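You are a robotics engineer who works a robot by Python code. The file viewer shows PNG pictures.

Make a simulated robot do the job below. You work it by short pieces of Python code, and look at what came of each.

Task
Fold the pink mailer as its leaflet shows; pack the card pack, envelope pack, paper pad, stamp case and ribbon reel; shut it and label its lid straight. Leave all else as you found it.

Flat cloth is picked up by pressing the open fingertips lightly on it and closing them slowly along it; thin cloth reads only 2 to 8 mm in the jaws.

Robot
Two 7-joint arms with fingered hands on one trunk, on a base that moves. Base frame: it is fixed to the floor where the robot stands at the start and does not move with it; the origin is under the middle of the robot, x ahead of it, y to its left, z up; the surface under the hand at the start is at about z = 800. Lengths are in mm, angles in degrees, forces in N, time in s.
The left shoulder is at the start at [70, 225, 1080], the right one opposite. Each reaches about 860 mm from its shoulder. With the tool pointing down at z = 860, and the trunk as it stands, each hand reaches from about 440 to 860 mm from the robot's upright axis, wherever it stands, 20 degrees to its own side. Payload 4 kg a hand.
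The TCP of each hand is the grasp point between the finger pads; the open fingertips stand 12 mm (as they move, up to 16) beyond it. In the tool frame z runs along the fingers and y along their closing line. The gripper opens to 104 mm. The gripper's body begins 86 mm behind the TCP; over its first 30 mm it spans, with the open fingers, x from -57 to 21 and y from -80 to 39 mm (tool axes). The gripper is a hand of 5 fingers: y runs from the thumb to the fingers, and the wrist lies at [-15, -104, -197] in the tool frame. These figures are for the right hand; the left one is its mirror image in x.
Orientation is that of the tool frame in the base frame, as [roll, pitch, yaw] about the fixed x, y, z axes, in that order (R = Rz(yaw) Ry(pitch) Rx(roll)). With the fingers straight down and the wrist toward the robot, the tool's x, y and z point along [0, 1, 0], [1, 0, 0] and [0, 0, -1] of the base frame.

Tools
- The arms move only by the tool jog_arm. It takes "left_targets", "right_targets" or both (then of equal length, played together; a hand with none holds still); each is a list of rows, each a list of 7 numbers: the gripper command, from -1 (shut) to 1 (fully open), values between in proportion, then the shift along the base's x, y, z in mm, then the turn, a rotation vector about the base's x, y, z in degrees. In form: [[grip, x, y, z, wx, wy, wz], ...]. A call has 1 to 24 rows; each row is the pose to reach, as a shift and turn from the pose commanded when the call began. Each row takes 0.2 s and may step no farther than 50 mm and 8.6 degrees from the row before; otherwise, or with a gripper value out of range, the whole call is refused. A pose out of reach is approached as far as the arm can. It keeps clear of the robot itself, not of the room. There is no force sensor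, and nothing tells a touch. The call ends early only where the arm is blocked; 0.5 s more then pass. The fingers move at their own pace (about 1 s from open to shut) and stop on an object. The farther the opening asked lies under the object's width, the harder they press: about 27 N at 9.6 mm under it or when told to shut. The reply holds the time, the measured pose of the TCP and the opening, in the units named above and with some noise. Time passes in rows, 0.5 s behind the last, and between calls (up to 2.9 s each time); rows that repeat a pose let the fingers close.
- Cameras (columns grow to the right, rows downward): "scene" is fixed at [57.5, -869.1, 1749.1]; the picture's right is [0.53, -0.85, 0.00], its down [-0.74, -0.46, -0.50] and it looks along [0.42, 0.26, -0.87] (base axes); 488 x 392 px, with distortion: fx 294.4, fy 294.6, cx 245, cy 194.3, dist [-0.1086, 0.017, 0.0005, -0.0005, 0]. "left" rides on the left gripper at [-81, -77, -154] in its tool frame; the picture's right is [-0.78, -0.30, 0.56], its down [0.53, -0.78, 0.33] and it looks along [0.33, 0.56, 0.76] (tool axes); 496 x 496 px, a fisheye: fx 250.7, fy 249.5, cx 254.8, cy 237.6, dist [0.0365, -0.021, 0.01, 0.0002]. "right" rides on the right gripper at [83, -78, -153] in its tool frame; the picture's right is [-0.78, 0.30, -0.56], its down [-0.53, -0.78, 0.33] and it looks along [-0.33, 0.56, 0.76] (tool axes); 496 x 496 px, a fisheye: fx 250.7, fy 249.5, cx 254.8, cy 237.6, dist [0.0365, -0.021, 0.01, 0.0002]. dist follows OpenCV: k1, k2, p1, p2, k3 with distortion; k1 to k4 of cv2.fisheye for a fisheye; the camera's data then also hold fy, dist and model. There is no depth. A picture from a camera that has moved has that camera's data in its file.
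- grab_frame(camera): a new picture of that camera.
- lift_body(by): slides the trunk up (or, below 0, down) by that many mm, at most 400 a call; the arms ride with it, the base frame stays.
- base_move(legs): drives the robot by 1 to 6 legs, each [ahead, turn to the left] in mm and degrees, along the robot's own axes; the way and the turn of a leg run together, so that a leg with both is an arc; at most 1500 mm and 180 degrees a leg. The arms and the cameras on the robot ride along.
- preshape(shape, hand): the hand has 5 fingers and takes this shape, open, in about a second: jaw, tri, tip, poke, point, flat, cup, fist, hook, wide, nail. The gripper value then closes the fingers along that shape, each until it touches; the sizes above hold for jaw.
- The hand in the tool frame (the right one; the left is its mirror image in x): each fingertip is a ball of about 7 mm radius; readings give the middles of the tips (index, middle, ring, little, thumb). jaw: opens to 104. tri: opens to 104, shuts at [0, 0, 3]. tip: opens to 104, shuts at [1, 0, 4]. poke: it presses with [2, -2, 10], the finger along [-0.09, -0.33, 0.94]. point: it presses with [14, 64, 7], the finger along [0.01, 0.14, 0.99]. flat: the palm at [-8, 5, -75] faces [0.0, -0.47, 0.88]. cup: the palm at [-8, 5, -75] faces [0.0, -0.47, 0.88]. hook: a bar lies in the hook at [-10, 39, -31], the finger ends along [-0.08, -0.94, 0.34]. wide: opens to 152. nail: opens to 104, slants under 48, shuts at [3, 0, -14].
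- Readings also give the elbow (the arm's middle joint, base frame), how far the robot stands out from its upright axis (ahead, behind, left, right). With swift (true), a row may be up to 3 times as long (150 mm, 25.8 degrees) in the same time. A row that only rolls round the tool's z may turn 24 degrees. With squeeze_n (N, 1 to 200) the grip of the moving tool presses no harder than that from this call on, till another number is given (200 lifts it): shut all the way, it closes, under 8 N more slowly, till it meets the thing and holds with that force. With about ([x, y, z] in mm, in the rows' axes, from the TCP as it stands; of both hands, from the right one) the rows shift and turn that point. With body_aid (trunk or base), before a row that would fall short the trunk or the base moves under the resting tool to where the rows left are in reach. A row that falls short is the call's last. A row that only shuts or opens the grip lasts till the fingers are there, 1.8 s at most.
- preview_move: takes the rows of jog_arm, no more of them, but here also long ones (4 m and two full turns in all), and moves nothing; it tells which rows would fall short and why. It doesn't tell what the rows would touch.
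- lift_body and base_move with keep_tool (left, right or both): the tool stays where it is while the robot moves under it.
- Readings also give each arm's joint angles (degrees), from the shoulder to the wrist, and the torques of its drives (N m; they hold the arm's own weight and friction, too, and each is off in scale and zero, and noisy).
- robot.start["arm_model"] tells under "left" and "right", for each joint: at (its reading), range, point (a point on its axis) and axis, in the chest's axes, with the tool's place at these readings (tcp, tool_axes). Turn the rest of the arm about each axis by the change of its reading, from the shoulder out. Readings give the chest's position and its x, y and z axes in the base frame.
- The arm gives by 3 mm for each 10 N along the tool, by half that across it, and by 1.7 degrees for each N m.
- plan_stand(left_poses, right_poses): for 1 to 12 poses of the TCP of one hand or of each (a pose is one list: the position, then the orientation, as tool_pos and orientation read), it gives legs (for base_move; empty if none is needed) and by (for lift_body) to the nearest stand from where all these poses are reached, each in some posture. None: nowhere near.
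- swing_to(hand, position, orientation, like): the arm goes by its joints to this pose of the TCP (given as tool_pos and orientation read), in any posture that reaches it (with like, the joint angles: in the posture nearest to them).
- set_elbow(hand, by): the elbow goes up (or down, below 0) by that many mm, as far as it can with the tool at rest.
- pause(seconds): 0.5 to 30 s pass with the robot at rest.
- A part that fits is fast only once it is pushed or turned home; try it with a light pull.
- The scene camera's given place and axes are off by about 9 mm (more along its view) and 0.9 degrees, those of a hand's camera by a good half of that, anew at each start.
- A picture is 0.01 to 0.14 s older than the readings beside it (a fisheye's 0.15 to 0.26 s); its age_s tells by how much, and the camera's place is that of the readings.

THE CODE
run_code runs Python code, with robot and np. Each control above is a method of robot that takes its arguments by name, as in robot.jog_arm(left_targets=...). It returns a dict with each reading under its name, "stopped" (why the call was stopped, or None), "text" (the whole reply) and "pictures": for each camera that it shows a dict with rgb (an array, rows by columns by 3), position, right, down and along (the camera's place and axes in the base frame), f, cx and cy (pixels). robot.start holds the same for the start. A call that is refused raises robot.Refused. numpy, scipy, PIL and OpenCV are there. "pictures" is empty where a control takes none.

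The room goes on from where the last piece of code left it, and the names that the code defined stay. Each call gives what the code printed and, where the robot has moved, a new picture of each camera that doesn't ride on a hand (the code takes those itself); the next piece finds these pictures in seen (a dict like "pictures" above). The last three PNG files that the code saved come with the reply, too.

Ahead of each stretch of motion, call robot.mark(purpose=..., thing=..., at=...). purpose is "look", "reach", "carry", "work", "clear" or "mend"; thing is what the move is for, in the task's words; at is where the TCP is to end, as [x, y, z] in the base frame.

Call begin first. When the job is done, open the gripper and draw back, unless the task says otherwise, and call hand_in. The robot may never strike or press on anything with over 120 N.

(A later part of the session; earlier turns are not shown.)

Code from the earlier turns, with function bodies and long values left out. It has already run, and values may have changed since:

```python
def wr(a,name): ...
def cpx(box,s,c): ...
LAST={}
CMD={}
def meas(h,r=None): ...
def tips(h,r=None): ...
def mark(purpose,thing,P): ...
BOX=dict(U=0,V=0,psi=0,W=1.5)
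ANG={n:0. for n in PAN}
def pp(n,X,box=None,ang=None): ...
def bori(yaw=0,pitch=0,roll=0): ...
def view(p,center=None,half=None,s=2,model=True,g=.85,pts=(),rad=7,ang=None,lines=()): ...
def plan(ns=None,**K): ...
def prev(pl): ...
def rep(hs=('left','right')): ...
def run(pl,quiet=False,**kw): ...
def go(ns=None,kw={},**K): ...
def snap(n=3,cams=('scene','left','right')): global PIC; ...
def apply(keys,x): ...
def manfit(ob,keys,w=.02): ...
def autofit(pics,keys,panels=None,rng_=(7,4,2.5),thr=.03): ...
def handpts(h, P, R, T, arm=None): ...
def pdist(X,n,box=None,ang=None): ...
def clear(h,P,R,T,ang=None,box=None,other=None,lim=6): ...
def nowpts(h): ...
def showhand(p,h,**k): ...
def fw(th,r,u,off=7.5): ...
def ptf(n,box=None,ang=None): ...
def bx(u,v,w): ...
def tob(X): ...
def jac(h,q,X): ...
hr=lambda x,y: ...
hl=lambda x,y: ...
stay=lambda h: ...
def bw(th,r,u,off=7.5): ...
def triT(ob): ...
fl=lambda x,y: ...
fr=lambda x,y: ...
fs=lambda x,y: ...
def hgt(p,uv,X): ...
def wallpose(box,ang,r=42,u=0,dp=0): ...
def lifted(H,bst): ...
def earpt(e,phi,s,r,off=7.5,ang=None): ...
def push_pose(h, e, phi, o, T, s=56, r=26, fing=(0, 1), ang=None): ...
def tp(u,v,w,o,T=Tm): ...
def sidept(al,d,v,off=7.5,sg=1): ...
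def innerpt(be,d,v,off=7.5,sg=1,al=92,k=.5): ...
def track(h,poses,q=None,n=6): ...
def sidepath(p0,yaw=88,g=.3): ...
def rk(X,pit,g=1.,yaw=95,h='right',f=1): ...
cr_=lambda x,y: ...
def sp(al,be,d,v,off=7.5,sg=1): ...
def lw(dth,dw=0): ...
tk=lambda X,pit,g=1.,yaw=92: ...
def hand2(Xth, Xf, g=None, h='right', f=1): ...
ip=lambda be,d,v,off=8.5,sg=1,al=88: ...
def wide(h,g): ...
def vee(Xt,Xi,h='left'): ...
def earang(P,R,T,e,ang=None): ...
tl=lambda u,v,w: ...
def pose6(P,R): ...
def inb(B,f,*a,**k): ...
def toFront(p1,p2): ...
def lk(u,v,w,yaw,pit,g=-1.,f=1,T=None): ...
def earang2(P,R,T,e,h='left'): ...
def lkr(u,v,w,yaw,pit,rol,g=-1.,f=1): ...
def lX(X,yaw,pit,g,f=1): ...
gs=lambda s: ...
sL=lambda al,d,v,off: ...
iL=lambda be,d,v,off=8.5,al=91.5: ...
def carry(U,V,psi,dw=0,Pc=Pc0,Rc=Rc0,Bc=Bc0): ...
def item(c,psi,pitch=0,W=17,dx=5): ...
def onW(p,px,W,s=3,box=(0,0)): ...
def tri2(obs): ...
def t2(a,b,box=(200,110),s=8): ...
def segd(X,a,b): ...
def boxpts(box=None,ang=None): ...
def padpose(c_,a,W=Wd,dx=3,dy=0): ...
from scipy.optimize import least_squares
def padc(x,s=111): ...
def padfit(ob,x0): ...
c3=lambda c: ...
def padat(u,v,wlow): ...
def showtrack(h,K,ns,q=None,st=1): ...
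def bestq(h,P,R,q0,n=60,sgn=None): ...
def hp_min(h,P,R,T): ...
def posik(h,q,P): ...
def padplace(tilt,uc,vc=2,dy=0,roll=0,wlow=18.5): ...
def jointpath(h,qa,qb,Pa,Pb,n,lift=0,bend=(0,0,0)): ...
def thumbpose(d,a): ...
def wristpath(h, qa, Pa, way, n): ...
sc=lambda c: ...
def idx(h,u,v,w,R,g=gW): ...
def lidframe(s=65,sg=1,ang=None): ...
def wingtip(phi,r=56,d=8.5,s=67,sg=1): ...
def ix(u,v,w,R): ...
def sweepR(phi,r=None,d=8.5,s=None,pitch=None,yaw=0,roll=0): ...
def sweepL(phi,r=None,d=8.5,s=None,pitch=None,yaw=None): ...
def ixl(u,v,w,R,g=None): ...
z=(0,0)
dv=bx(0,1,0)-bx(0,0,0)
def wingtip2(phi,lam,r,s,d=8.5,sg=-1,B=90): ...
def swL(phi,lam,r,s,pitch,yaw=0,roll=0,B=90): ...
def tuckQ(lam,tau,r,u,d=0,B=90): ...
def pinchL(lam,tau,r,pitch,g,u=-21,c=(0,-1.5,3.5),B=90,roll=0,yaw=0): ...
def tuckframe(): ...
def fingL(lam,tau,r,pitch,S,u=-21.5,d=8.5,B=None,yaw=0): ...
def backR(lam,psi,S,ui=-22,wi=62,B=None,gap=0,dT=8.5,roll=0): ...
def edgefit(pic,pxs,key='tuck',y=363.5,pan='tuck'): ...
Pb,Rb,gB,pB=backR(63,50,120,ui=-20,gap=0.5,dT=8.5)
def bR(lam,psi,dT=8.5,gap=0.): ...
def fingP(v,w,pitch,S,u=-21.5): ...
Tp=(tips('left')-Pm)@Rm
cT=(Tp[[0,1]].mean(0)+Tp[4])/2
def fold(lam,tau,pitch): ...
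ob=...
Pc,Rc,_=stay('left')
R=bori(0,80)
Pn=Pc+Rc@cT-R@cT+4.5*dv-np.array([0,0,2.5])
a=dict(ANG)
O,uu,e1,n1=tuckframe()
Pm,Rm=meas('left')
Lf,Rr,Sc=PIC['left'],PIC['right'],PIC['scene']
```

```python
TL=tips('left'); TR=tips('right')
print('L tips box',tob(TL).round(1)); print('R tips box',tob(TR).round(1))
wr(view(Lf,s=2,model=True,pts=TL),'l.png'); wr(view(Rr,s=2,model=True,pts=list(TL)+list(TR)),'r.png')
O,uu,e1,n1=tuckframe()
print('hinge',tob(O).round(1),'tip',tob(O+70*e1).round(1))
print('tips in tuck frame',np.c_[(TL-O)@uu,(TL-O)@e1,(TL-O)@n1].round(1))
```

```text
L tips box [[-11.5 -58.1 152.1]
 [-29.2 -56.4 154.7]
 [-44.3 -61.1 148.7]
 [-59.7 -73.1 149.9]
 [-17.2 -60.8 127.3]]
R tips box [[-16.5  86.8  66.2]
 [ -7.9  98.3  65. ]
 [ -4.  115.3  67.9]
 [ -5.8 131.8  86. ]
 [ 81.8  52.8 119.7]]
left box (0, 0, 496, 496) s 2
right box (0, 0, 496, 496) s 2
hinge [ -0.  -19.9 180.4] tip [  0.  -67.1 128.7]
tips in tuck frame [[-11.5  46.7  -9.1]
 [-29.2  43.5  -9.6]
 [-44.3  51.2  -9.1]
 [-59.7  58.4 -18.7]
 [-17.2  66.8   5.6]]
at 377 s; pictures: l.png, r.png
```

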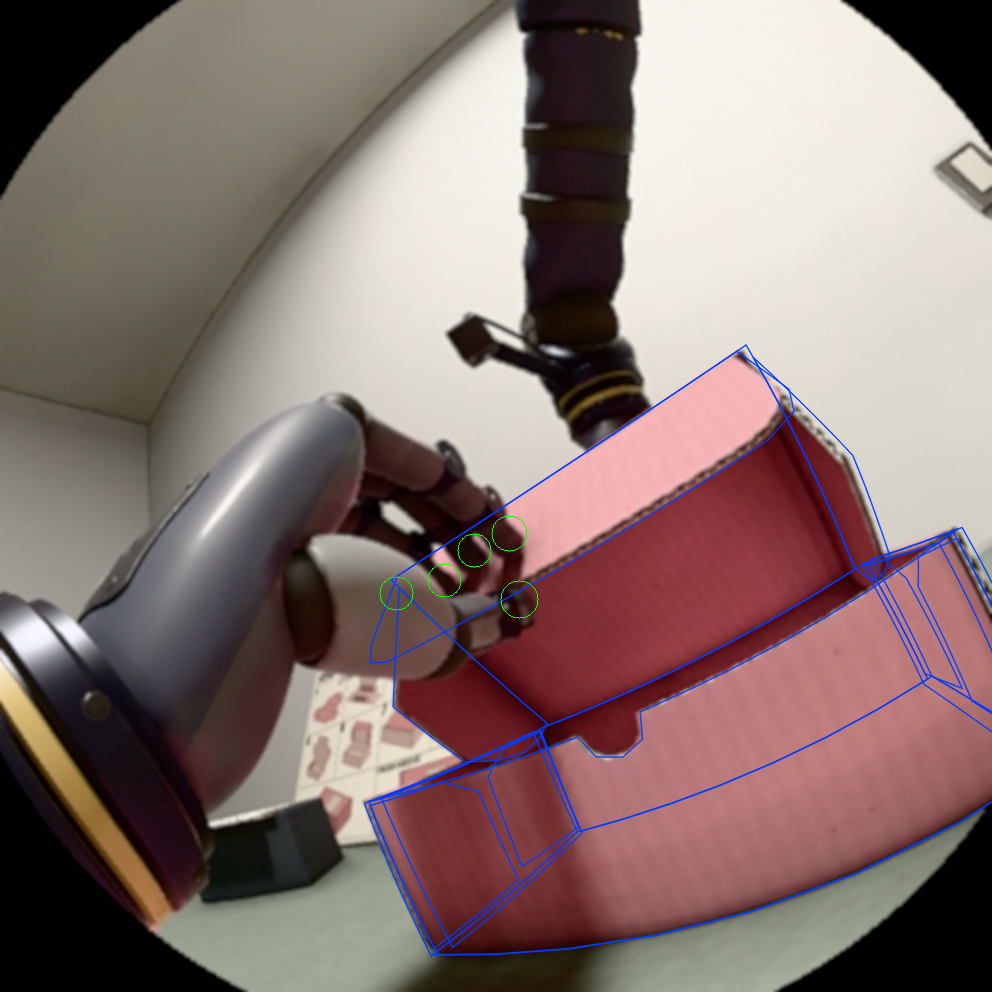

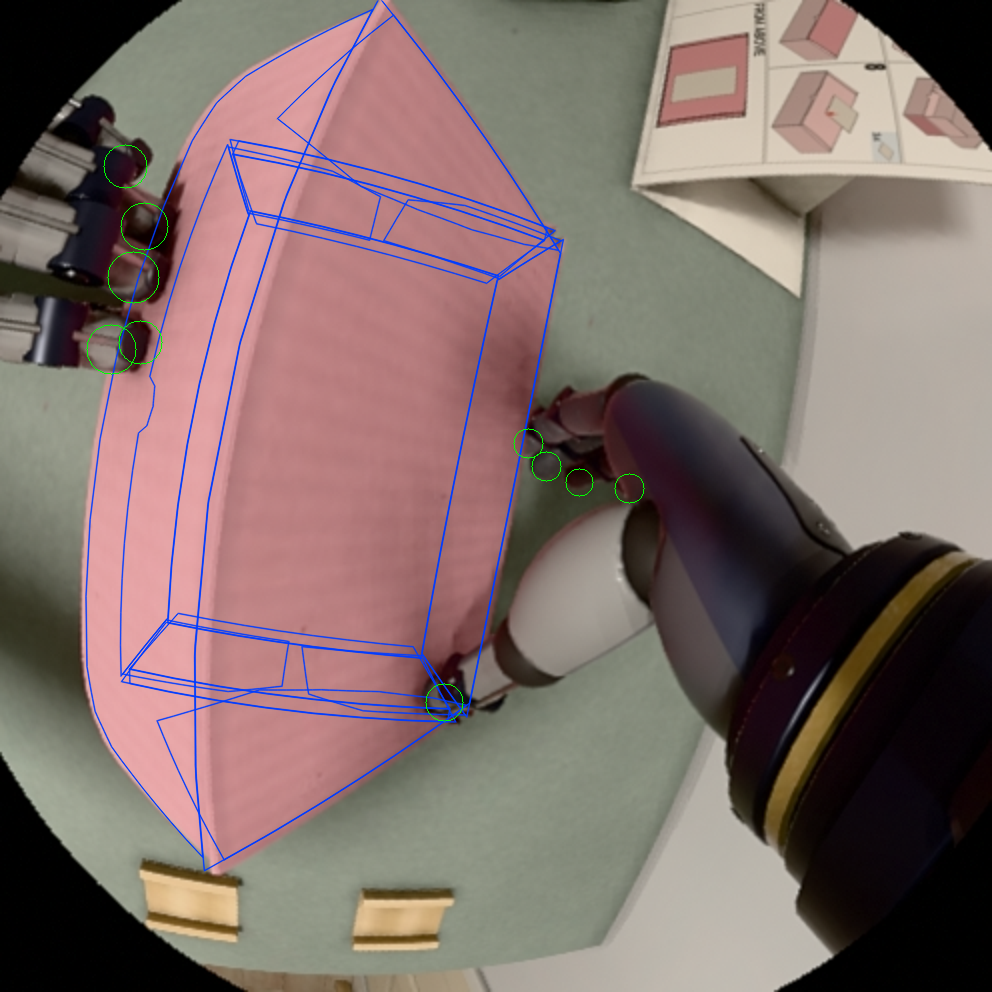

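```python
print(np.array(LAST['left_fingertips']).round(1)); print(wide('left',gs(32)).round(1)); print(wide('left',gs(45)).round(1)); print(wide('left',gs(60)).round(1))
print('cmd L',tob(CMD['left'][0]).round(1),'cmd R',tob(CMD['right'][0]).round(1))
for lam,psi in [(44,68),(48,66),(51,62),(58,56),(63,50),(67,50),(71,50),(75,48),(80,45),(90,40)]:
    P,R,g,p=backR(lam,psi,120,ui=-19,wi=62); a=dict(ANG,lid=lam,tuck=103)
    T=wide('right',g); th=tob(P+R@T[4])
    print(lam,psi,'pitch',round(p,1),'P',tob(P).round(0),'thumb',th.round(0),clear('right',P,R,T,ang=a,lim=2))
for lam,tau,r,pitch,S in [(48,102,47,78,40),(50,103,45,72,55),(56,103,43,66,60),(62,104,42,62,60),(67,104,40,60,60),(72,102,32,58,60)]:
    P,R,g=fingL(lam,tau,r,pitch,S); a=dict(ANG,lid=lam,tuck=tau); T=wide('left',g)
    print(lam,tau,'P',tob(P).round(0),'fing',tob(P+R@T[:2].mean(0)).round(0),'thumb',tob(P+R@T[4]).round(0),'tip',tob(tuckQ(lam,tau,70,0,B=ANG['B'])[0]).round(0),clear('left',P,R,T,ang=a,lim=4))
```

```text
[[ -5.5  16.1   2.9]
 [ 12.2  19.    4.2]
 [ 27.3  12.3   0.4]
 [ 42.8  11.7 -11.6]
 [  0.2  -8.8   4. ]]
[[ -6.   15.6   3.8]
 [ 11.   15.6   4. ]
 [ 27.2  16.6   0. ]
 [ 42.2  17.8 -13.2]
 [ -0.  -16.4   2.8]]
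[[ -6.   22.1   3.7]
 [ 11.   22.1   4. ]
 [ 27.3  23.1   0. ]
 [ 42.3  23.7 -14. ]
 [ -0.  -22.9   2.7]]
[[ -6.   29.7   3.6]
 [ 11.   29.7   4. ]
 [ 27.4  30.7   0. ]
 [ 42.4  30.5 -15.1]
 [ -0.  -30.3   2.6]]
cmd L [-19.6 -59.1 135.2] cmd R [32.6 66.1 91.8]
44 68 pitch -28.8 P [31. 74. 93.] thumb [ 80.  54. 121.] {'B:f0': 0.2, 'lid:th': 0.8, 'lid:f0': 0.3}
48 66 pitch -28.1 P [31. 72. 93.] thumb [ 80.  50. 120.] {'B:f0': 0.3, 'lid:th': 0.7, 'lid:f0': 0.3}
51 62 pitch -29.3 P [29. 69. 94.] thumb [ 76.  44. 122.] {'B:f0': 0.7, 'lid:th': 0.7, 'lid:f0': 0.7}
58 56 pitch -28.6 P [27. 63. 93.] thumb [ 71.  34. 120.] {'B:f0': 0.7, 'lid:th': 0.7, 'lid:f0': 1.1}
63 50 pitch -28.2 P [24. 59. 93.] thumb [ 66.  24. 120.] {'B:f0': 0.7, 'lid:th': 0.7, 'lid:f0': 1.4}
67 50 pitch -25.7 P [25. 58. 91.] thumb [ 67.  23. 115.] {'B:f0': 0.7, 'lid:th': 0.8, 'lid:f0': 1.1}
71 50 pitch -23.2 P [26. 57. 88.] thumb [ 69.  21. 110.] {'B:f0': 0.7, 'lid:th': 0.7, 'lid:f0': 0.7}
75 48 pitch -21.4 P [26. 55. 86.] thumb [ 68.  17. 107.] {'B:f0': 0.5, 'lid:th': 0.8, 'lid:f0': 0.6}
80 45 pitch -19.0 P [25. 52. 84.] thumb [ 65.  11. 102.] {'B:f0': 0.3, 'lid:th': 0.7, 'lid:f0': 0.3}
90 40 pitch -13.1 P [23. 47. 78.] thumb [61.  2. 90.] {'B:f0': -0.5, 'lid:th': 0.7, 'lid:f0': -0.5}
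48 102 P [-19. -61. 128.] fing [-21. -53. 146.] thumb [-19. -63. 108.] tip [  0. -59. 123.] {'tuck:f0': 0.9, 'tuck:f1': 0.6}
50 103 P [-19. -66. 118.] fing [-21. -54. 143.] thumb [-19. -72.  91.] tip [  0. -60. 117.] {'tuck:f0': 0.9, 'tuck:f1': 0.6}
56 103 P [-19. -75. 105.] fing [-21. -60. 130.] thumb [-19. -85.  76.] tip [  0. -64. 102.] {'F:th': 2.5, 'tuck:f0': 1.0, 'tuck:f1': 0.5}
62 104 P [-19. -81.  92.] fing [-21. -64. 116.] thumb [-19. -93.  64.] tip [  0. -64.  87.] {'tuck:f0': 1.0, 'tuck:f1': 0.5}
67 104 P [-19. -84.  81.] fing [-22. -66. 105.] thumb [-19. -97.  54.] tip [ -0. -65.  74.] {'tuck:f0': 1.0, 'tuck:f1': 0.5}
72 102 P [-19. -87.  78.] fing [-21. -68. 101.] thumb [ -19. -101.   51.] tip [  0. -66.  62.] {'tuck:f2': 3.9, 'tuck:f0': 1.0, 'tuck:f1': 0.5}
at 377 s; pictures: none, as the robot has not moved
```

```python
def fingC(lam,tau,r,pitch,S,comp=1.5):
    P,R,g=fingL(lam,tau,r,pitch,S,d=9-comp); return P,R,g
k1=fingC(48,97,47,80,35,2.5); k2=fingC(48,102,47,78,42,2.0)
print(tob(k1[0]).round(1),tob(k2[0]).round(1))
pl=plan([2,4],left=[k1,k2]); t=prev(pl)['text']
mark('work','fold the tuck in',k2[0])
run(pl,squeeze_n=200)
def tuckstate():
    TL=tips('left'); TR=tips('right'); O,uu,e1,n1=tuckframe()
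    print('L tips box',tob(TL).round(1).tolist()); print('R tips box',tob(TR)[[0,4]].round(1).tolist())
    print('hinge',tob(O).round(1),'tip',tob(O+70*e1).round(1)); print('in tuck frame',np.c_[(TL-O)@e1,(TL-O)@n1].round(1).tolist())
    return TL,TR
snap(2,('left','right')); Lf,Rr=PIC['left'],PIC['right']
ANG.update(lid=48,tuck=102)
TL,TR=tuckstate()
wr(view(Lf,s=2,model=True,pts=TL),'l.png'); wr(view(Rr,s=2,model=True,pts=list(TL)+list(TR)),'r.png')
```

```text
[-19.  -61.6 132.1] [-19.  -60.3 126.2]
6 rows: every row is in reach
left fingertips at the last pose, as now bent (base frame): [[571.0, -613.0, 940.0], [575.0, -595.0, 942.0], [573.0, -580.0, 938.0], [564.0, -562.0, 940.0], [567.0, -606.0, 915.0]]
left P [437.8 252.4 124.9] err [ 1.  -2.1 -1.3] [ 0.3 -0.1 -0.1] gap 28.2 q [ 25.   5. -91.  81. -90. -93. 103.] tq [6.39, -5.55, 2.56, 6.07, -0.38, 0.3, -0.36] elb [142.  -2. 146.]
right P [479.6 386.6  92.5] err [-0.3  2.5  0.7] [ 0.4  0.2 -0.5] gap 105.5 q [  89.   18. -115.   65.  104.  -58.  -27.] tq [16.32, -0.72, 4.54, 0.39, 0.71, -1.03, -0.14] elb [683. 190. 438.]
L tips box [[-12.1, -54.3, 144.3], [-28.7, -54.0, 145.9], [-45.5, -58.2, 145.3], [-61.0, -69.6, 149.4], [-18.2, -63.6, 103.8]]
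R tips box [[-18.2, 85.7, 62.4], [82.2, 47.0, 120.0]]
hinge [  0.  -19.9 180.4] tip [ -0.  -59.5 122.7]
in tuck frame [[49.2, -8.0], [47.8, -8.7], [50.6, -11.8], [53.7, -23.5], [87.9, 7.2]]
left box (0, 0, 496, 496) s 2
right box (0, 0, 496, 496) s 2
at 379 s; pictures: scene, l.png, r.png
```

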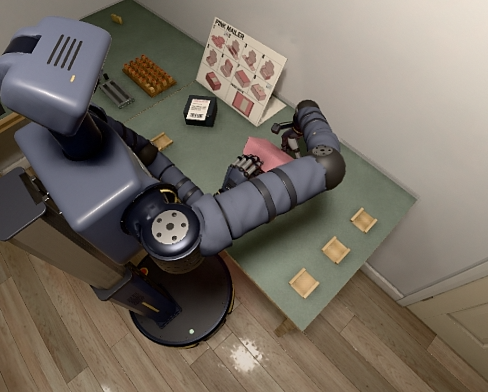

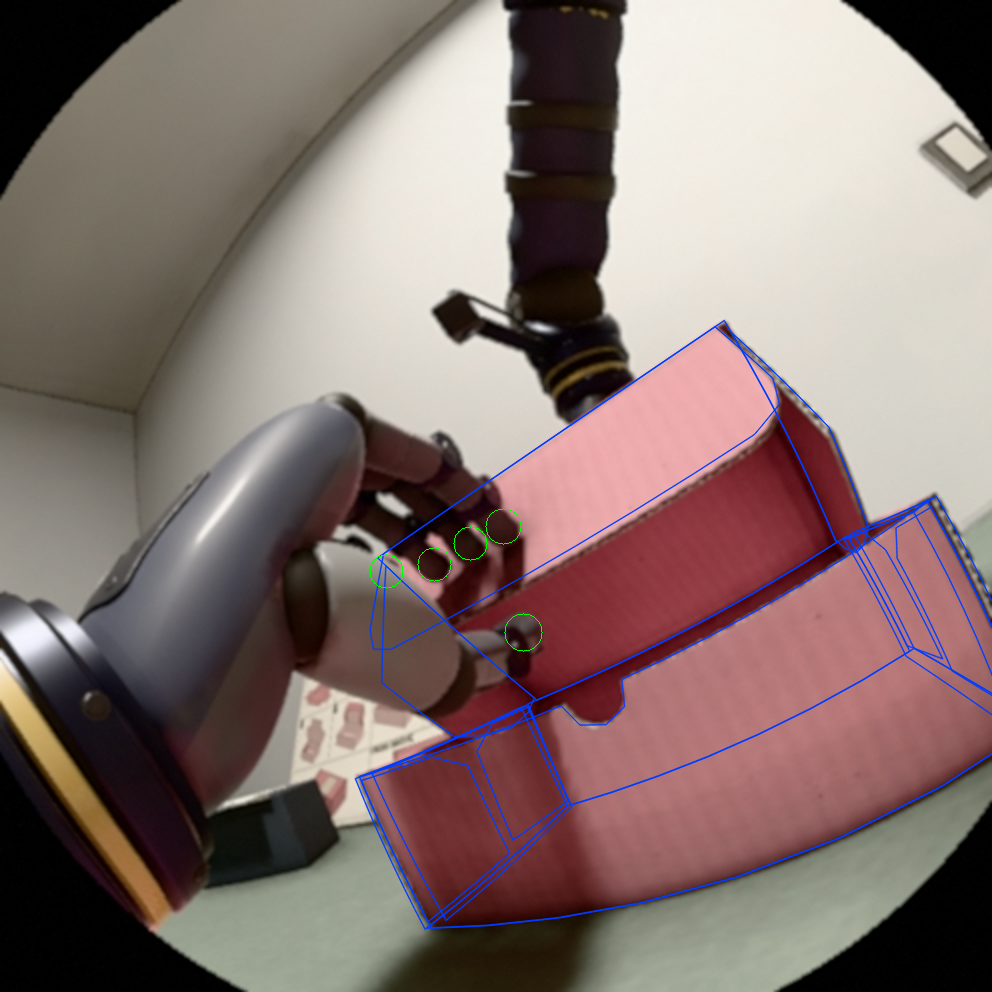

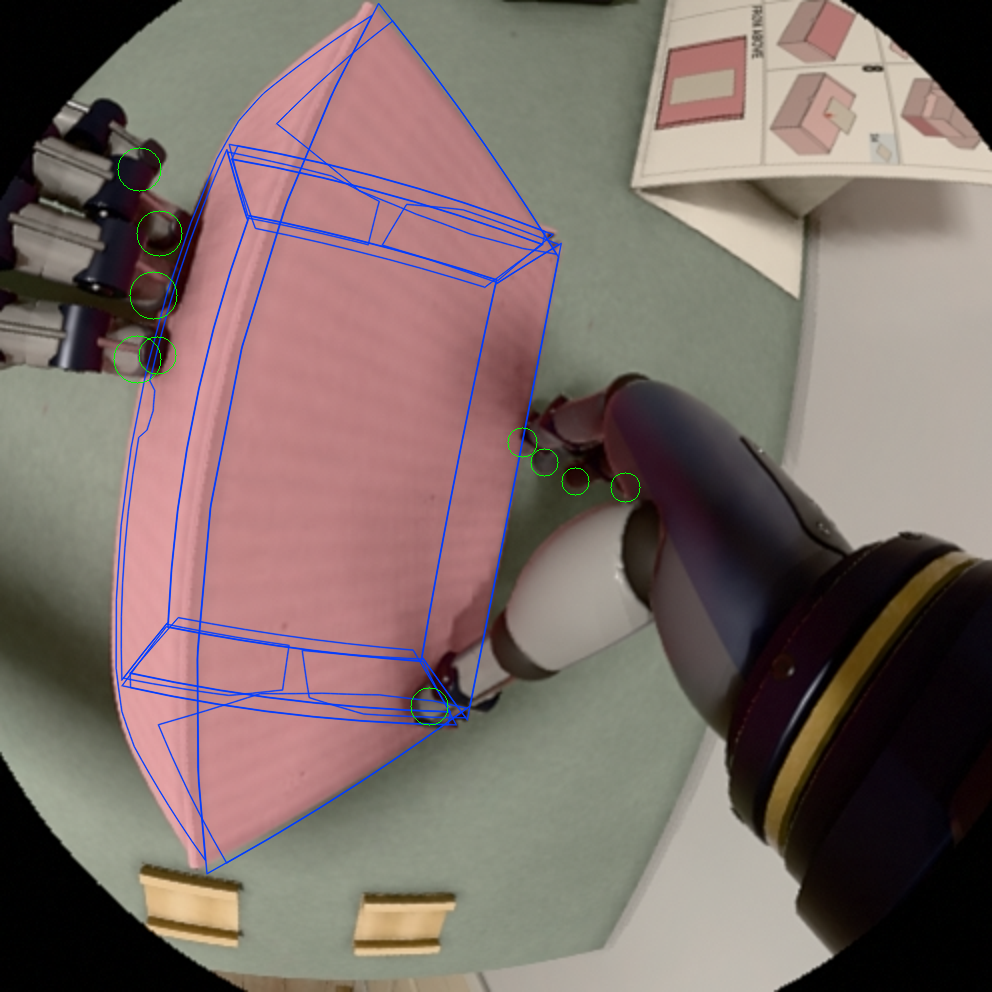

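```python
z=(0,0)
try:
    autofit([Lf,Rr],['lid','tuck','B'],panels=['lid','tuck','B'])
except Exception as e: print('err',e)
print(BOX,{k:round(ANG[k],1) for k in ['B','lid','tuck']})
TL,TR=tuckstate()
wr(view(Lf,s=2,model=True,pts=TL),'l.png'); wr(view(Rr,s=2,model=True,pts=list(TL)+list(TR)),'r.png')
```

```text
{'lid': 48.1, 'tuck': 103.1, 'B': 86.6} bias [-0.2  1.8] 129 med 0.22
{'U': 451.7595032705945, 'V': 315.93370050468997, 'psi': 3.781435412656058, 'W': 1, 'rx': 0, 'ry': 0} {'B': 86.6, 'lid': 48.1, 'tuck': 103.1}
L tips box [[-12.1, -54.3, 144.3], [-28.7, -54.0, 145.9], [-45.5, -58.2, 145.3], [-61.0, -69.6, 149.4], [-18.2, -63.6, 103.8]]
R tips box [[-18.2, 85.7, 62.4], [82.2, 47.0, 120.0]]
hinge [ -0.  -23.1 178.6] tip [ -0.  -60.4 119.4]
in tuck frame [[45.6, -8.1], [44.2, -8.7], [46.9, -12.0], [49.5, -23.8], [84.9, 5.7]]
left box (0, 0, 496, 496) s 2
right box (0, 0, 496, 496) s 2
at 379 s; pictures: l.png, r.png
```

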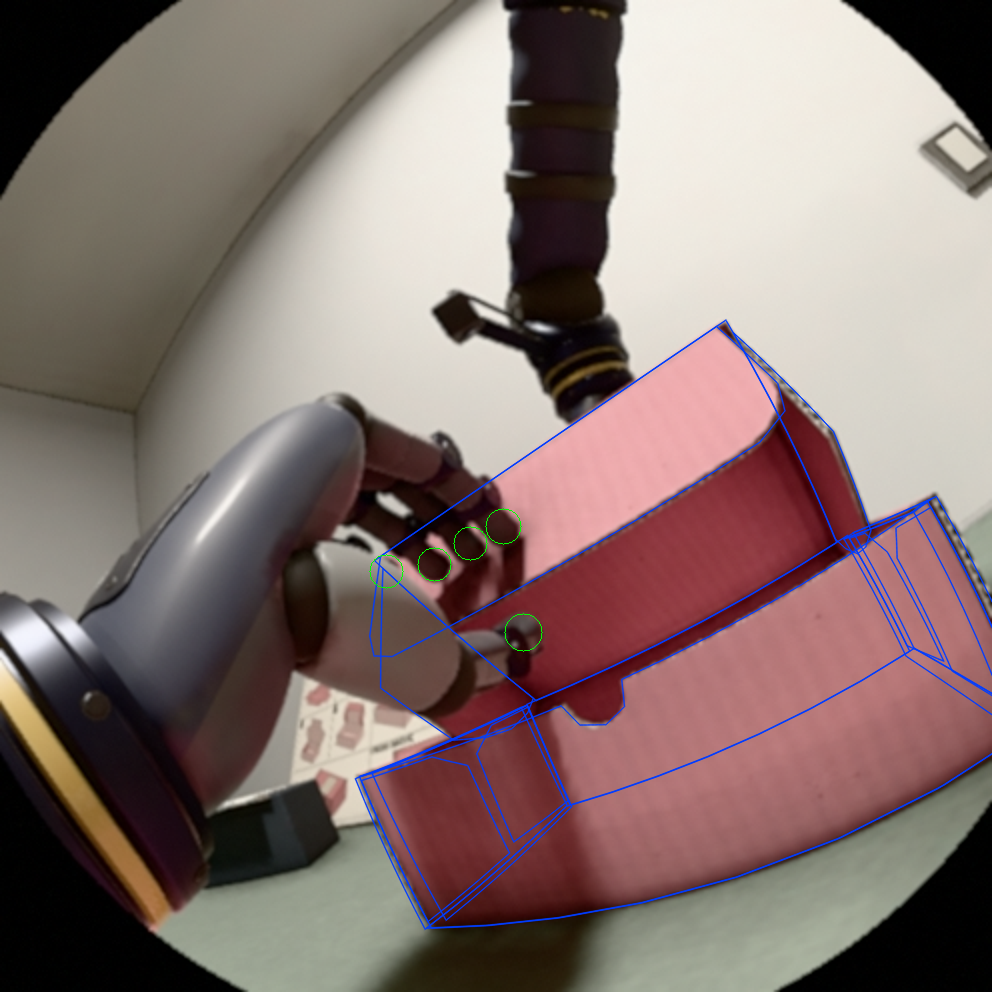

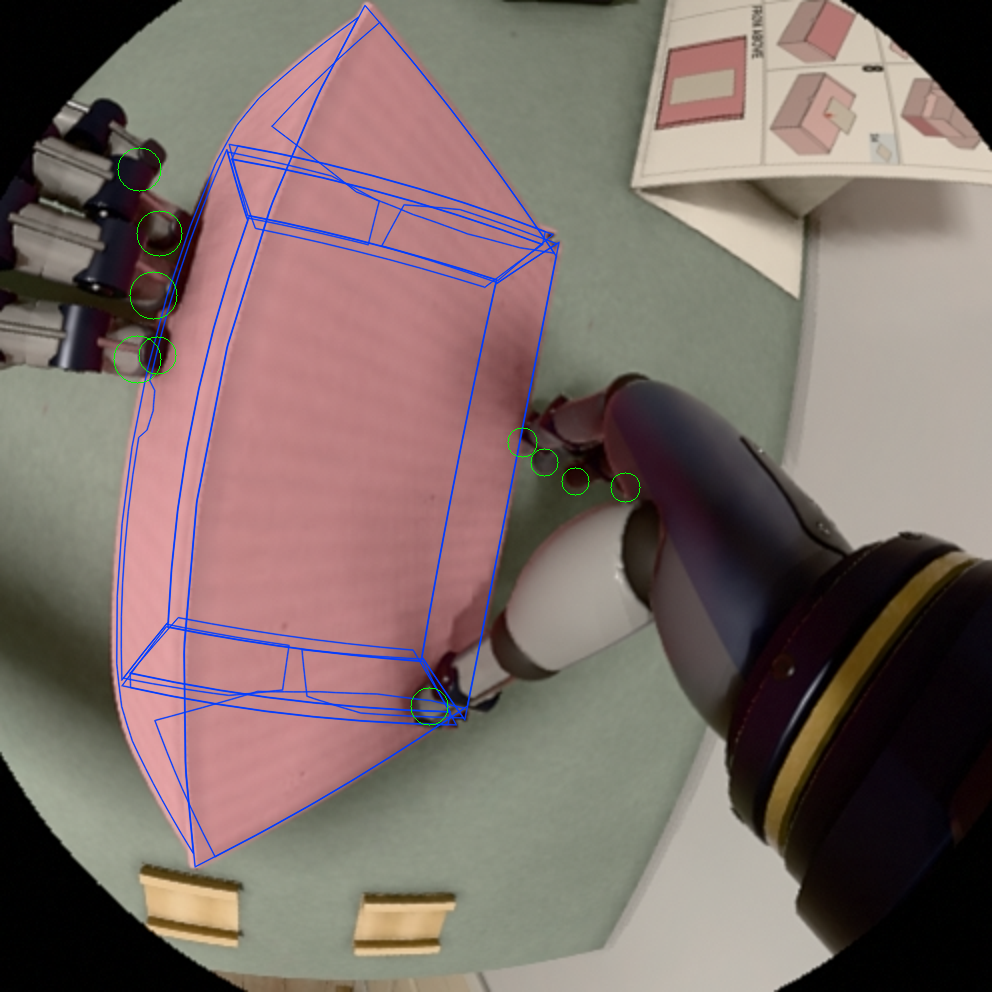

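```python
TRw=wide('right',gB); Icmd=CMD['right'][0]+CMD['right'][1]@TRw[0]
print('Icmd',tob(Icmd).round(1),'thumb cmd',tob(CMD['right'][0]+CMD['right'][1]@TRw[4]).round(1), np.array(LAST['right_fingertips']).round(1)[[0,4]],TRw[[0,4]].round(1))
def cR(lam,psi,dT=7.,I=None,B=None):
    I=Icmd if I is None else I; B=ANG['B'] if B is None else B
    a=dict(ANG,lid=lam,B=B); O=pp('lid',np.array([0,149,0.]),ang=a); nn=O-pp('lid',np.array([0,149,1.]),ang=a)
    p=least_squares(lambda p:((I+bori(psi,p[0])@(TRw[4]-TRw[0]))-O)@nn-dT,[-20]).x[0]; R=bori(psi,p)
    return I-R@TRw[0],R,gB
a=dict(ANG); O=pp('lid',np.array([0,149,0.])); nn=O-pp('lid',np.array([0,149,1.]))
print('dT cmd now',((CMD['right'][0]+CMD['right'][1]@TRw[4])-O)@nn,'meas',(TR[4]-O)@nn)
KR=[cR(52.5,63),cR(57,58),cR(61,54)]
KL=[fingC(52.5,103.5,44,72,54,2.3),fingC(57,104,43,65,60,2.3),fingC(61,104.5,42,62,60,2.3)]
for kr,kl,(lam,tau) in zip(KR,KL,[(52.5,103.5),(57,104),(61,104.5)]):
    a=dict(ANG,lid=lam,tuck=tau); T=wide('left',kl[2])
    print(tob(kr[0]).round(1),'th',tob(kr[0]+kr[1]@TRw[4]).round(0),clear('right',kr[0],kr[1],TRw,ang=a,lim=2))
    print('  ',tob(kl[0]).round(1),'tip',tob(tuckQ(lam,tau,70,0,B=ANG['B'])[0]).round(0),clear('left',kl[0],kl[1],T,ang=a,lim=5,other=handpts('right',kr[0],kr[1],TRw)))
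pl=plan([4,4,3],left=KL,right=KR); t=prev(pl)['text']
```

```text
Icmd [-17.8  79.9  61.6] thumb cmd [ 82.6  46.  118.2] [[  3.7  61.1   2.2]
 [  0.9 -60.9   0.6]] [[  6.   59.9   2.6]
 [  0.  -60.1   1.7]]
dT cmd now 6.628119458943131 meas 8.632034123655309
[30.5 62.  92.9] th [ 78.  38. 120.] {'B:f0': -5.5, 'lid:th': -0.7, 'lid:f0': -4.7}
   [-19.  -68.7 110.4] tip [ -0. -63. 108.] {'F:th': -0.1, 'tuck:f2': 2.9, 'tuck:f0': -0.9, 'tuck:f1': -1.2, 'hands': (100, 'f1')}
[28.7 57.9 93. ] th [ 74.  30. 121.] {'B:f0': -5.5, 'lid:th': -0.8, 'lid:f0': -4.4}
   [-19.  -76.3  99.2] tip [ -0. -64.  97.] {'F:th': 4.2, 'tuck:f2': 2.7, 'tuck:f0': -0.8, 'tuck:f1': -1.3, 'hands': (105, 'f0')}
[27.4 54.5 92.4] th [ 71.  23. 119.] {'B:f0': -5.5, 'lid:th': -0.7, 'lid:f0': -4.2}
   [-19. -80.  91.] tip [ -0. -65.  87.] {'tuck:f2': 2.5, 'tuck:f0': -0.8, 'tuck:f1': -1.3, 'hands': (104, 'f0')}
11 rows: every row is in reach
left fingertips at the last pose, as now bent (base frame): [[558.0, -610.0, 907.0], [561.0, -594.0, 908.0], [561.0, -577.0, 909.0], [554.0, -560.0, 916.0], [539.0, -600.0, 870.0]]
right fingertips at the last pose, as now bent (base frame): [[706.0, -634.0, 863.0], [716.0, -646.0, 862.0], [728.0, -658.0, 865.0], [744.0, -663.0, 884.0], [631.0, -709.0, 921.0]]
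at 379 s; pictures: scene
```

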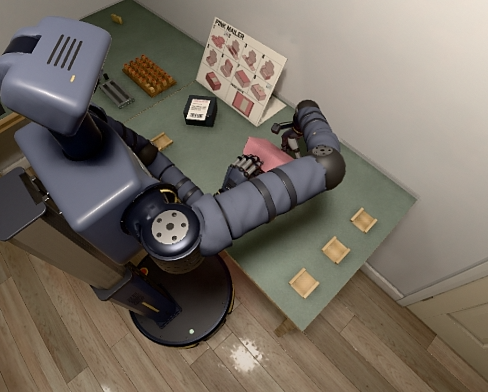

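```python
KL=[fingC(52.5,103.5,44,66,52,2.3),fingC(57,104,43,61,60,2.3),fingC(61,104.5,42,60,60,2.3)]
pl=plan([4,4,3],left=KL,right=KR)
lams=np.interp(np.arange(1,12),[0,4,8,11],[48.1,52.5,57,61]); ok=True
for (P,R,g),lam in zip(pl['left'],lams):
    c=clear('left',P,R,wide('left',g),ang=dict(ANG,lid=lam,tuck=104),lim=8); c={k:v for k,v in c.items() if not k.startswith('tuck:f')}; print(round(lam,1),c)
    ok&=all(v>3 for v in c.values())
t=prev(pl)['text']
if ok and 'every row' in t:
    mark('work','shut the lid with the tuck held in',KL[-1][0])
    run(pl)
    snap(2,('left','right')); Lf,Rr=PIC['left'],PIC['right']
    ANG.update(lid=61,tuck=104.5)
    autofit([Lf,Rr],['lid','tuck','B'],panels=['lid','tuck','B'])
    TL,TR=tuckstate()
    wr(view(Lf,s=2,model=True,pts=TL),'l.png'); wr(view(Rr,s=2,model=True,pts=list(TL)+list(TR)),'r.png')
```

```text
49.2 {}
50.3 {}
51.4 {}
52.5 {'F:th': 4.6}
53.6 {'F:th': 3.1}
54.8 {'F:th': 3.6}
55.9 {'F:th': 5.6}
57.0 {'F:th': 7.9}
58.3 {}
59.7 {}
61.0 {}
11 rows: every row is in reach
left fingertips at the last pose, as now bent (base frame): [[557.0, -610.0, 907.0], [561.0, -594.0, 908.0], [560.0, -577.0, 909.0], [554.0, -560.0, 917.0], [537.0, -600.0, 871.0]]
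right fingertips at the last pose, as now bent (base frame): [[706.0, -634.0, 863.0], [716.0, -646.0, 862.0], [728.0, -658.0, 865.0], [744.0, -663.0, 884.0], [631.0, -709.0, 921.0]]
left P [439.6 231.8  91.5] err [ 1.5 -2.1 -0.2] [ 0.3 -0.2 -0.2] gap 45.4 q [ 20.   7. -88.  91. -77. -89.  95.] tq [5.85, -4.84, 2.41, 7.04, -0.71, 0.14, -0.43] elb [132. -27. 142.]
right P [474.7 373.4  93.9] err [-0.8  1.3  1.5] [ 0.2 -0.   0. ] gap 105.5 q [  90.   18. -117.   70.  102.  -56.   -8.] tq [16.85, 0.1, 5.35, -0.21, 0.35, -0.1, -0.09] elb [687. 187. 445.]
{'lid': 59.1, 'tuck': 116.3, 'B': 88.4} bias [-0.3  1.7] 139 med 0.29
L tips box [[-11.2, -64.8, 114.7], [-28.4, -64.7, 115.5], [-44.8, -66.4, 116.8], [-58.8, -77.7, 125.2], [-17.5, -95.0, 64.1]]
R tips box [[-24.0, 85.2, 62.4], [69.7, 23.3, 122.2]]
hinge [ -0.  -45.6 153.7] tip [ -0.  -53.3  84.2]
in tuck frame [[40.9, -14.8], [40.1, -14.8], [39.0, -16.7], [31.9, -28.8], [94.5, -39.2]]
left box (0, 0, 496, 496) s 2
right box (0, 0, 496, 496) s 2
at 382 s; pictures: scene, l.png, r.png
```

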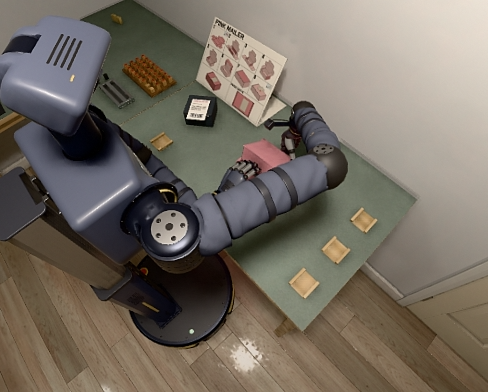

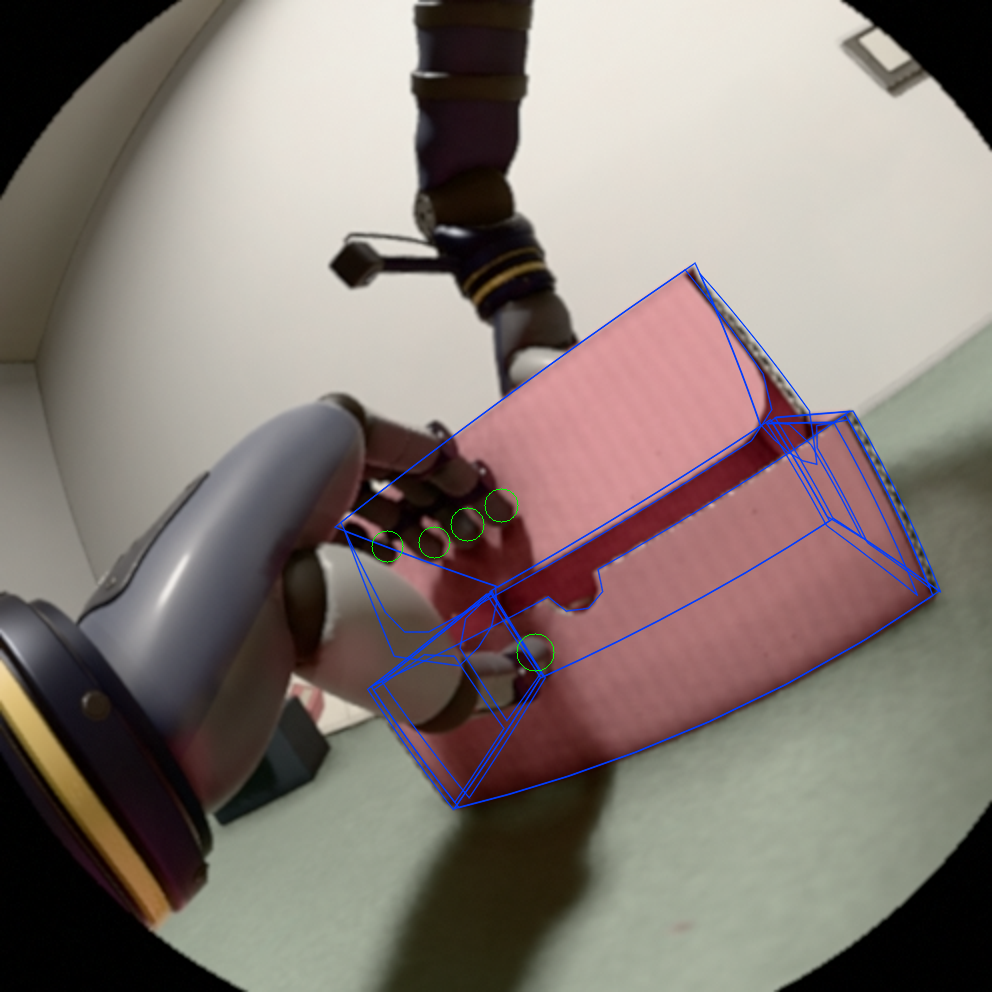

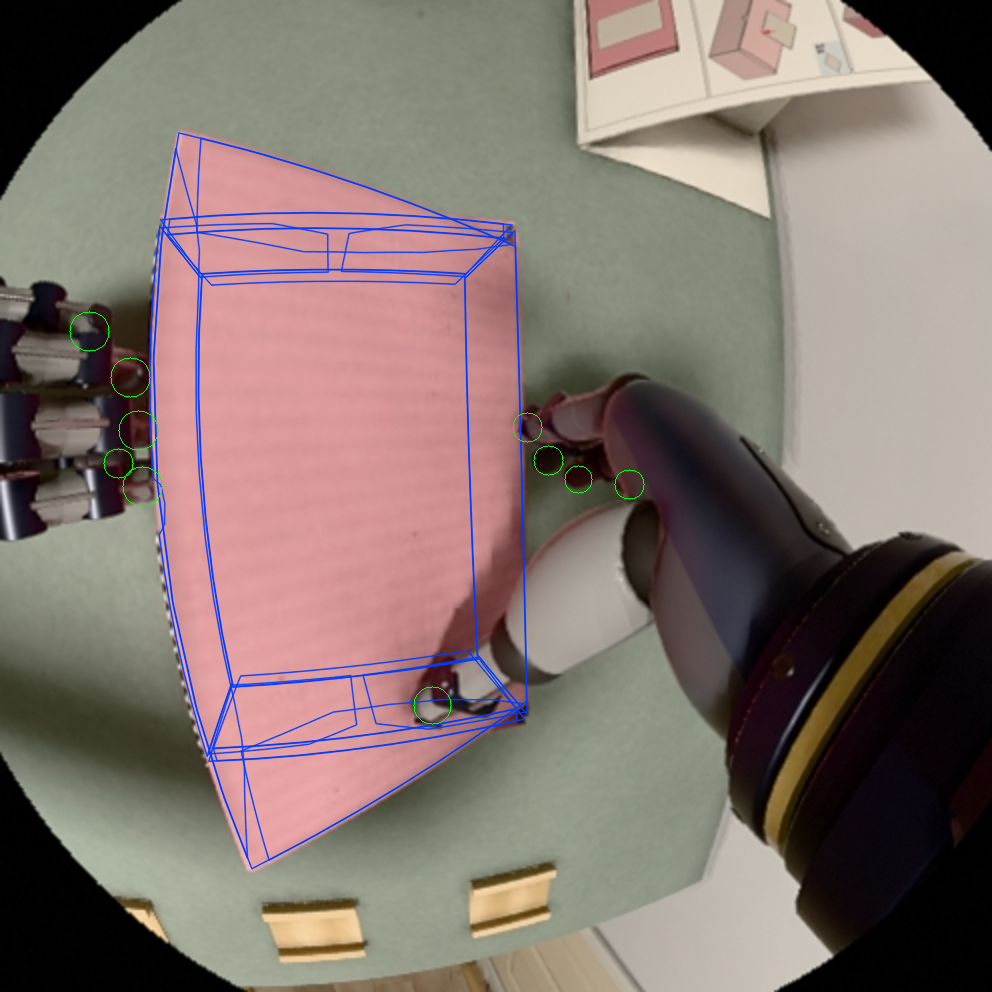

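```python
ANG['tuck']=107.5
TL,TR=tuckstate()
seq=[(63.5,107,41,60),(67.5,105.5,39,59),(71,103.5,36,58)]
KL=[fingC(l,t_,r,p,60,2.3) for l,t_,r,p in seq]
KR=[cR(63.5,52,6),cR(67.5,50,6),cR(71,49,6)]
for kr,kl,(lam,tau,_,_) in zip(KR,KL,seq):
    a=dict(ANG,lid=lam,tuck=tau); T=wide('left',kl[2])
    print(tob(kr[0]).round(1),'th',tob(kr[0]+kr[1]@TRw[4]).round(0),clear('right',kr[0],kr[1],TRw,ang=a,lim=2))
    print('  ',tob(kl[0]).round(1),'tip',tob(tuckQ(lam,tau,70,0,B=ANG['B'])[0]).round(0),clear('left',kl[0],kl[1],T,ang=a,lim=6))
print(tob(CMD['left'][0]).round(1),tob(CMD['right'][0]).round(1))
pl=plan([3,3,3],left=KL,right=KR); t=prev(pl)['text']
```

```text
L tips box [[-11.2, -64.8, 114.7], [-28.4, -64.7, 115.5], [-44.8, -66.4, 116.8], [-58.8, -77.7, 125.2], [-17.5, -95.0, 64.1]]
R tips box [[-24.0, 85.2, 62.4], [69.7, 23.3, 122.2]]
hinge [  0.  -45.6 153.7] tip [ -0.  -63.8  86.1]
in tuck frame [[42.7, -8.4], [41.8, -8.5], [41.0, -10.5], [35.9, -23.6], [99.4, -24.3]]
[27.7 52.  89.6] th [ 71.  18. 114.] {'B:f0': -3.6, 'lid:th': -1.7, 'lid:f0': -2.4}
   [-19.  -83.9  81.3] tip [ -0. -65.  75.] {'tuck:f2': 2.2, 'tuck:f0': -0.8, 'tuck:f1': -1.3}
[27.3 49.9 87.9] th [ 70.  14. 110.] {'B:f0': -3.6, 'lid:th': -1.7, 'lid:f0': -2.6}
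   [-19.  -86.8  74. ] tip [ -0. -66.  66.] {'tuck:f2': 2.1, 'tuck:f0': -0.8, 'tuck:f1': -1.3}
[27.5 48.5 86.1] th [ 70.  11. 107.] {'B:f0': -3.6, 'lid:th': -1.8, 'lid:f0': -2.8}
   [-19.  -89.2  68.8] tip [  0. -68.  57.] {'tuck:f2': 2.0, 'tuck:f0': -0.9, 'tuck:f1': -1.2}
[-19.  -80.9  91.7] [27.4 54.5 92.4]
9 rows: every row is in reach
left fingertips at the last pose, as now bent (base frame): [[554.0, -610.0, 891.0], [558.0, -593.0, 891.0], [558.0, -577.0, 893.0], [552.0, -560.0, 902.0], [524.0, -597.0, 841.0]]
right fingertips at the last pose, as now bent (base frame): [[709.0, -629.0, 863.0], [714.0, -647.0, 862.0], [726.0, -660.0, 865.0], [739.0, -668.0, 884.0], [620.0, -706.0, 908.0]]
at 382 s; pictures: scene
```

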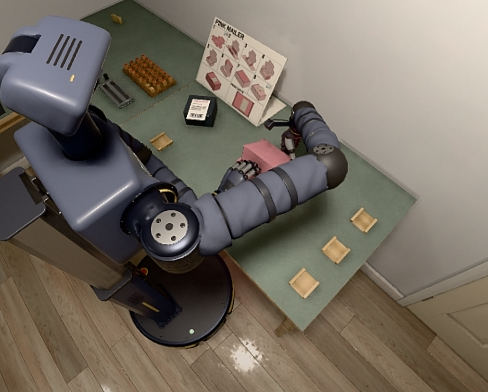

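```python
KR=[cR(63.5,52,7.3),cR(67.5,50,7),cR(71,49,6.5)]
pl=plan([3,3,3],left=KL,right=KR)
mark('work','slide the tuck in behind the front wall',KL[-1][0])
run(pl)
snap(2,('left','right')); Lf,Rr=PIC['left'],PIC['right']
ANG.update(lid=71,tuck=103)
autofit([Lf,Rr],['lid','B'],panels=['lid','B'])
TL,TR=tuckstate()
wr(view(Lf,s=2,model=False),'l.png'); wr(view(Rr,s=2,model=True,pts=list(TL)+list(TR)),'r.png')
```

```text
left P [439.4 224.1  67.9] err [ 0.7 -1.6 -0.9] [ 0.  -0.3 -0.5] gap 45.6 q [ 19.   6. -88.  89. -76. -89.  97.] tq [5.43, -5.17, 2.41, 6.95, -1.05, -0.11, -0.39] elb [134. -37. 137.]
right P [476.2 366.7  88.7] err [0.3 0.5 2.3] [ 0.2 -0.   0. ] gap 106.3 q [  91.   24. -117.   77.   97.  -49.    0.] tq [16.27, 0.43, 5.04, 0.01, 0.32, -0.24, -0.04] elb [715. 180. 445.]
{'lid': 70.0, 'B': 88.0} bias [-0.2  1.8] 90 med 0.2
L tips box [[-11.9, -71.6, 90.4], [-29.1, -71.4, 91.2], [-45.5, -73.0, 92.5], [-59.5, -83.8, 101.3], [-18.3, -103.7, 41.0]]
R tips box [[-22.0, 83.7, 64.7], [71.2, 12.9, 110.0]]
hinge [ -0.  -57.3 130.2] tip [  0.  -68.3  61.1]
in tuck frame [[41.6, -7.9], [40.8, -7.8], [39.7, -9.6], [32.7, -21.7], [95.4, -31.8]]
left box (0, 0, 496, 496) s 2
right box (0, 0, 496, 496) s 2
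at 384 s; pictures: scene, l.png, r.png
```

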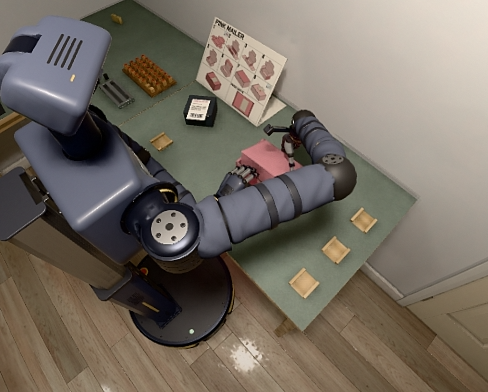

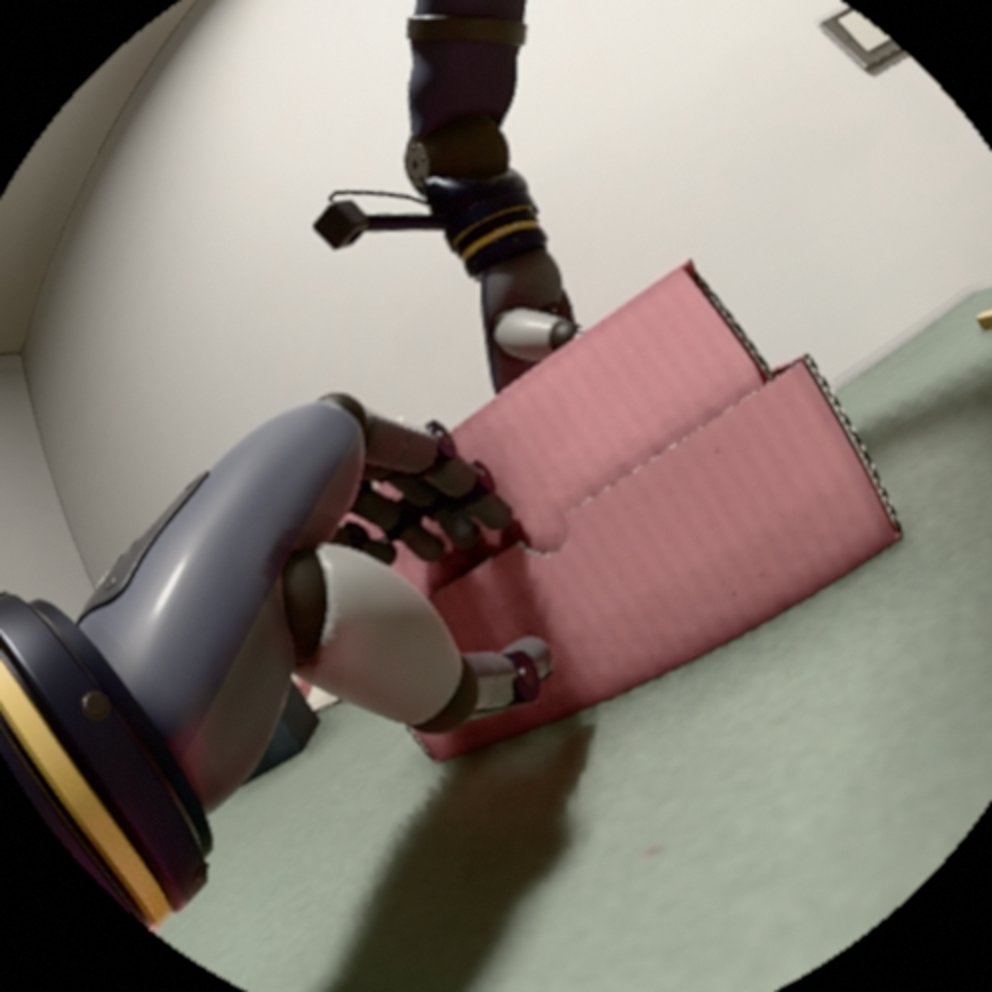

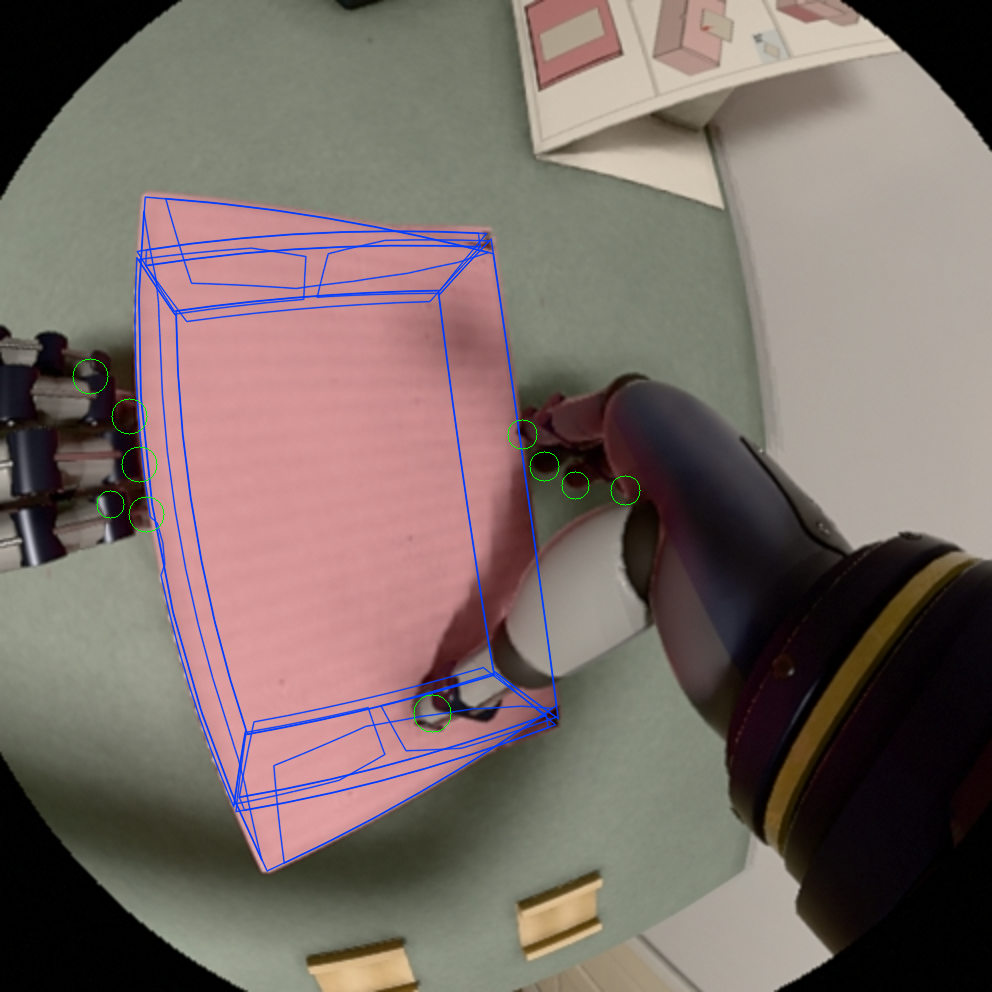

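```python
KL=[fingP(-87,89,58,56),fingP(-86,66,56,38),fingP(-83.5,62,56,36),fingP(-83.0,62,56,36)]
I2=Icmd-1.5*dv
KR=[cR(73,48,6.5),cR(80,46,6,B=88),cR(86,44,5.5,B=89),cR(91,42,5,I=I2,B=90)]
for kr,kl,(lam,tau,B_) in zip(KR,KL,[(73,100,88),(80,96,88),(86,93,89),(91,90,90)]):
    a=dict(ANG,lid=lam,tuck=tau,B=B_); T=wide('left',kl[2])
    print(tob(kr[0]).round(1),'th',tob(kr[0]+kr[1]@TRw[4]).round(0),clear('right',kr[0],kr[1],TRw,ang=a,lim=4))
    X,r_,l_=handpts('left',kl[0],kl[1],T)
    print('  ',tob(kl[0]).round(1),'low',round((X[:,2]-r_).min(),1),l_[(X[:,2]-r_).argmin()],clear('left',kl[0],kl[1],T,ang=a,lim=6))
pl=plan([2,4,3,3],left=KL,right=KR); t=prev(pl)['text']
```

```text
[27.  47.6 85.7] th [ 69.  10. 106.] {'B:f0': -4.0, 'lid:th': -1.2, 'lid:f0': -3.3}
   [ -19.  -104.9   67.5] low 35.1 th {}
[27.1 44.9 81.5] th [69.  5. 97.] {'B:f0': -4.2, 'lid:th': -1.7, 'lid:f0': -3.9}
   [-19.  -99.6  52.7] low 28.1 th {'F:f0': 3.6, 'F:f1': 3.4}
[26.8 42.4 76.9] th [68. -0. 88.] {'B:f0': -3.6, 'lid:th': -2.3, 'lid:f0': -3.3}
   [-19.  -96.6  49.6] low 25.8 th {'F:f2': 3.7, 'F:f0': 1.1, 'F:f1': 1.0}
[26.1 38.6 72.7] th [66. -6. 80.] {'B:f0': -4.5, 'lid:th': -2.8, 'lid:f0': -4.1}
   [-19.  -96.1  49.6] low 25.8 th {'F:f2': 3.2, 'F:f0': 0.6, 'F:f1': 0.5, 'tuck:f0': 5.1, 'tuck:f1': 4.9}
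12 rows: every row is in reach
left fingertips at the last pose, as now bent (base frame): [[548.0, -608.0, 871.0], [552.0, -592.0, 872.0], [552.0, -576.0, 873.0], [546.0, -559.0, 882.0], [516.0, -596.0, 822.0]]
right fingertips at the last pose, as now bent (base frame): [[707.0, -630.0, 865.0], [711.0, -648.0, 862.0], [720.0, -662.0, 865.0], [729.0, -675.0, 885.0], [603.0, -700.0, 881.0]]
at 384 s; pictures: scene
```

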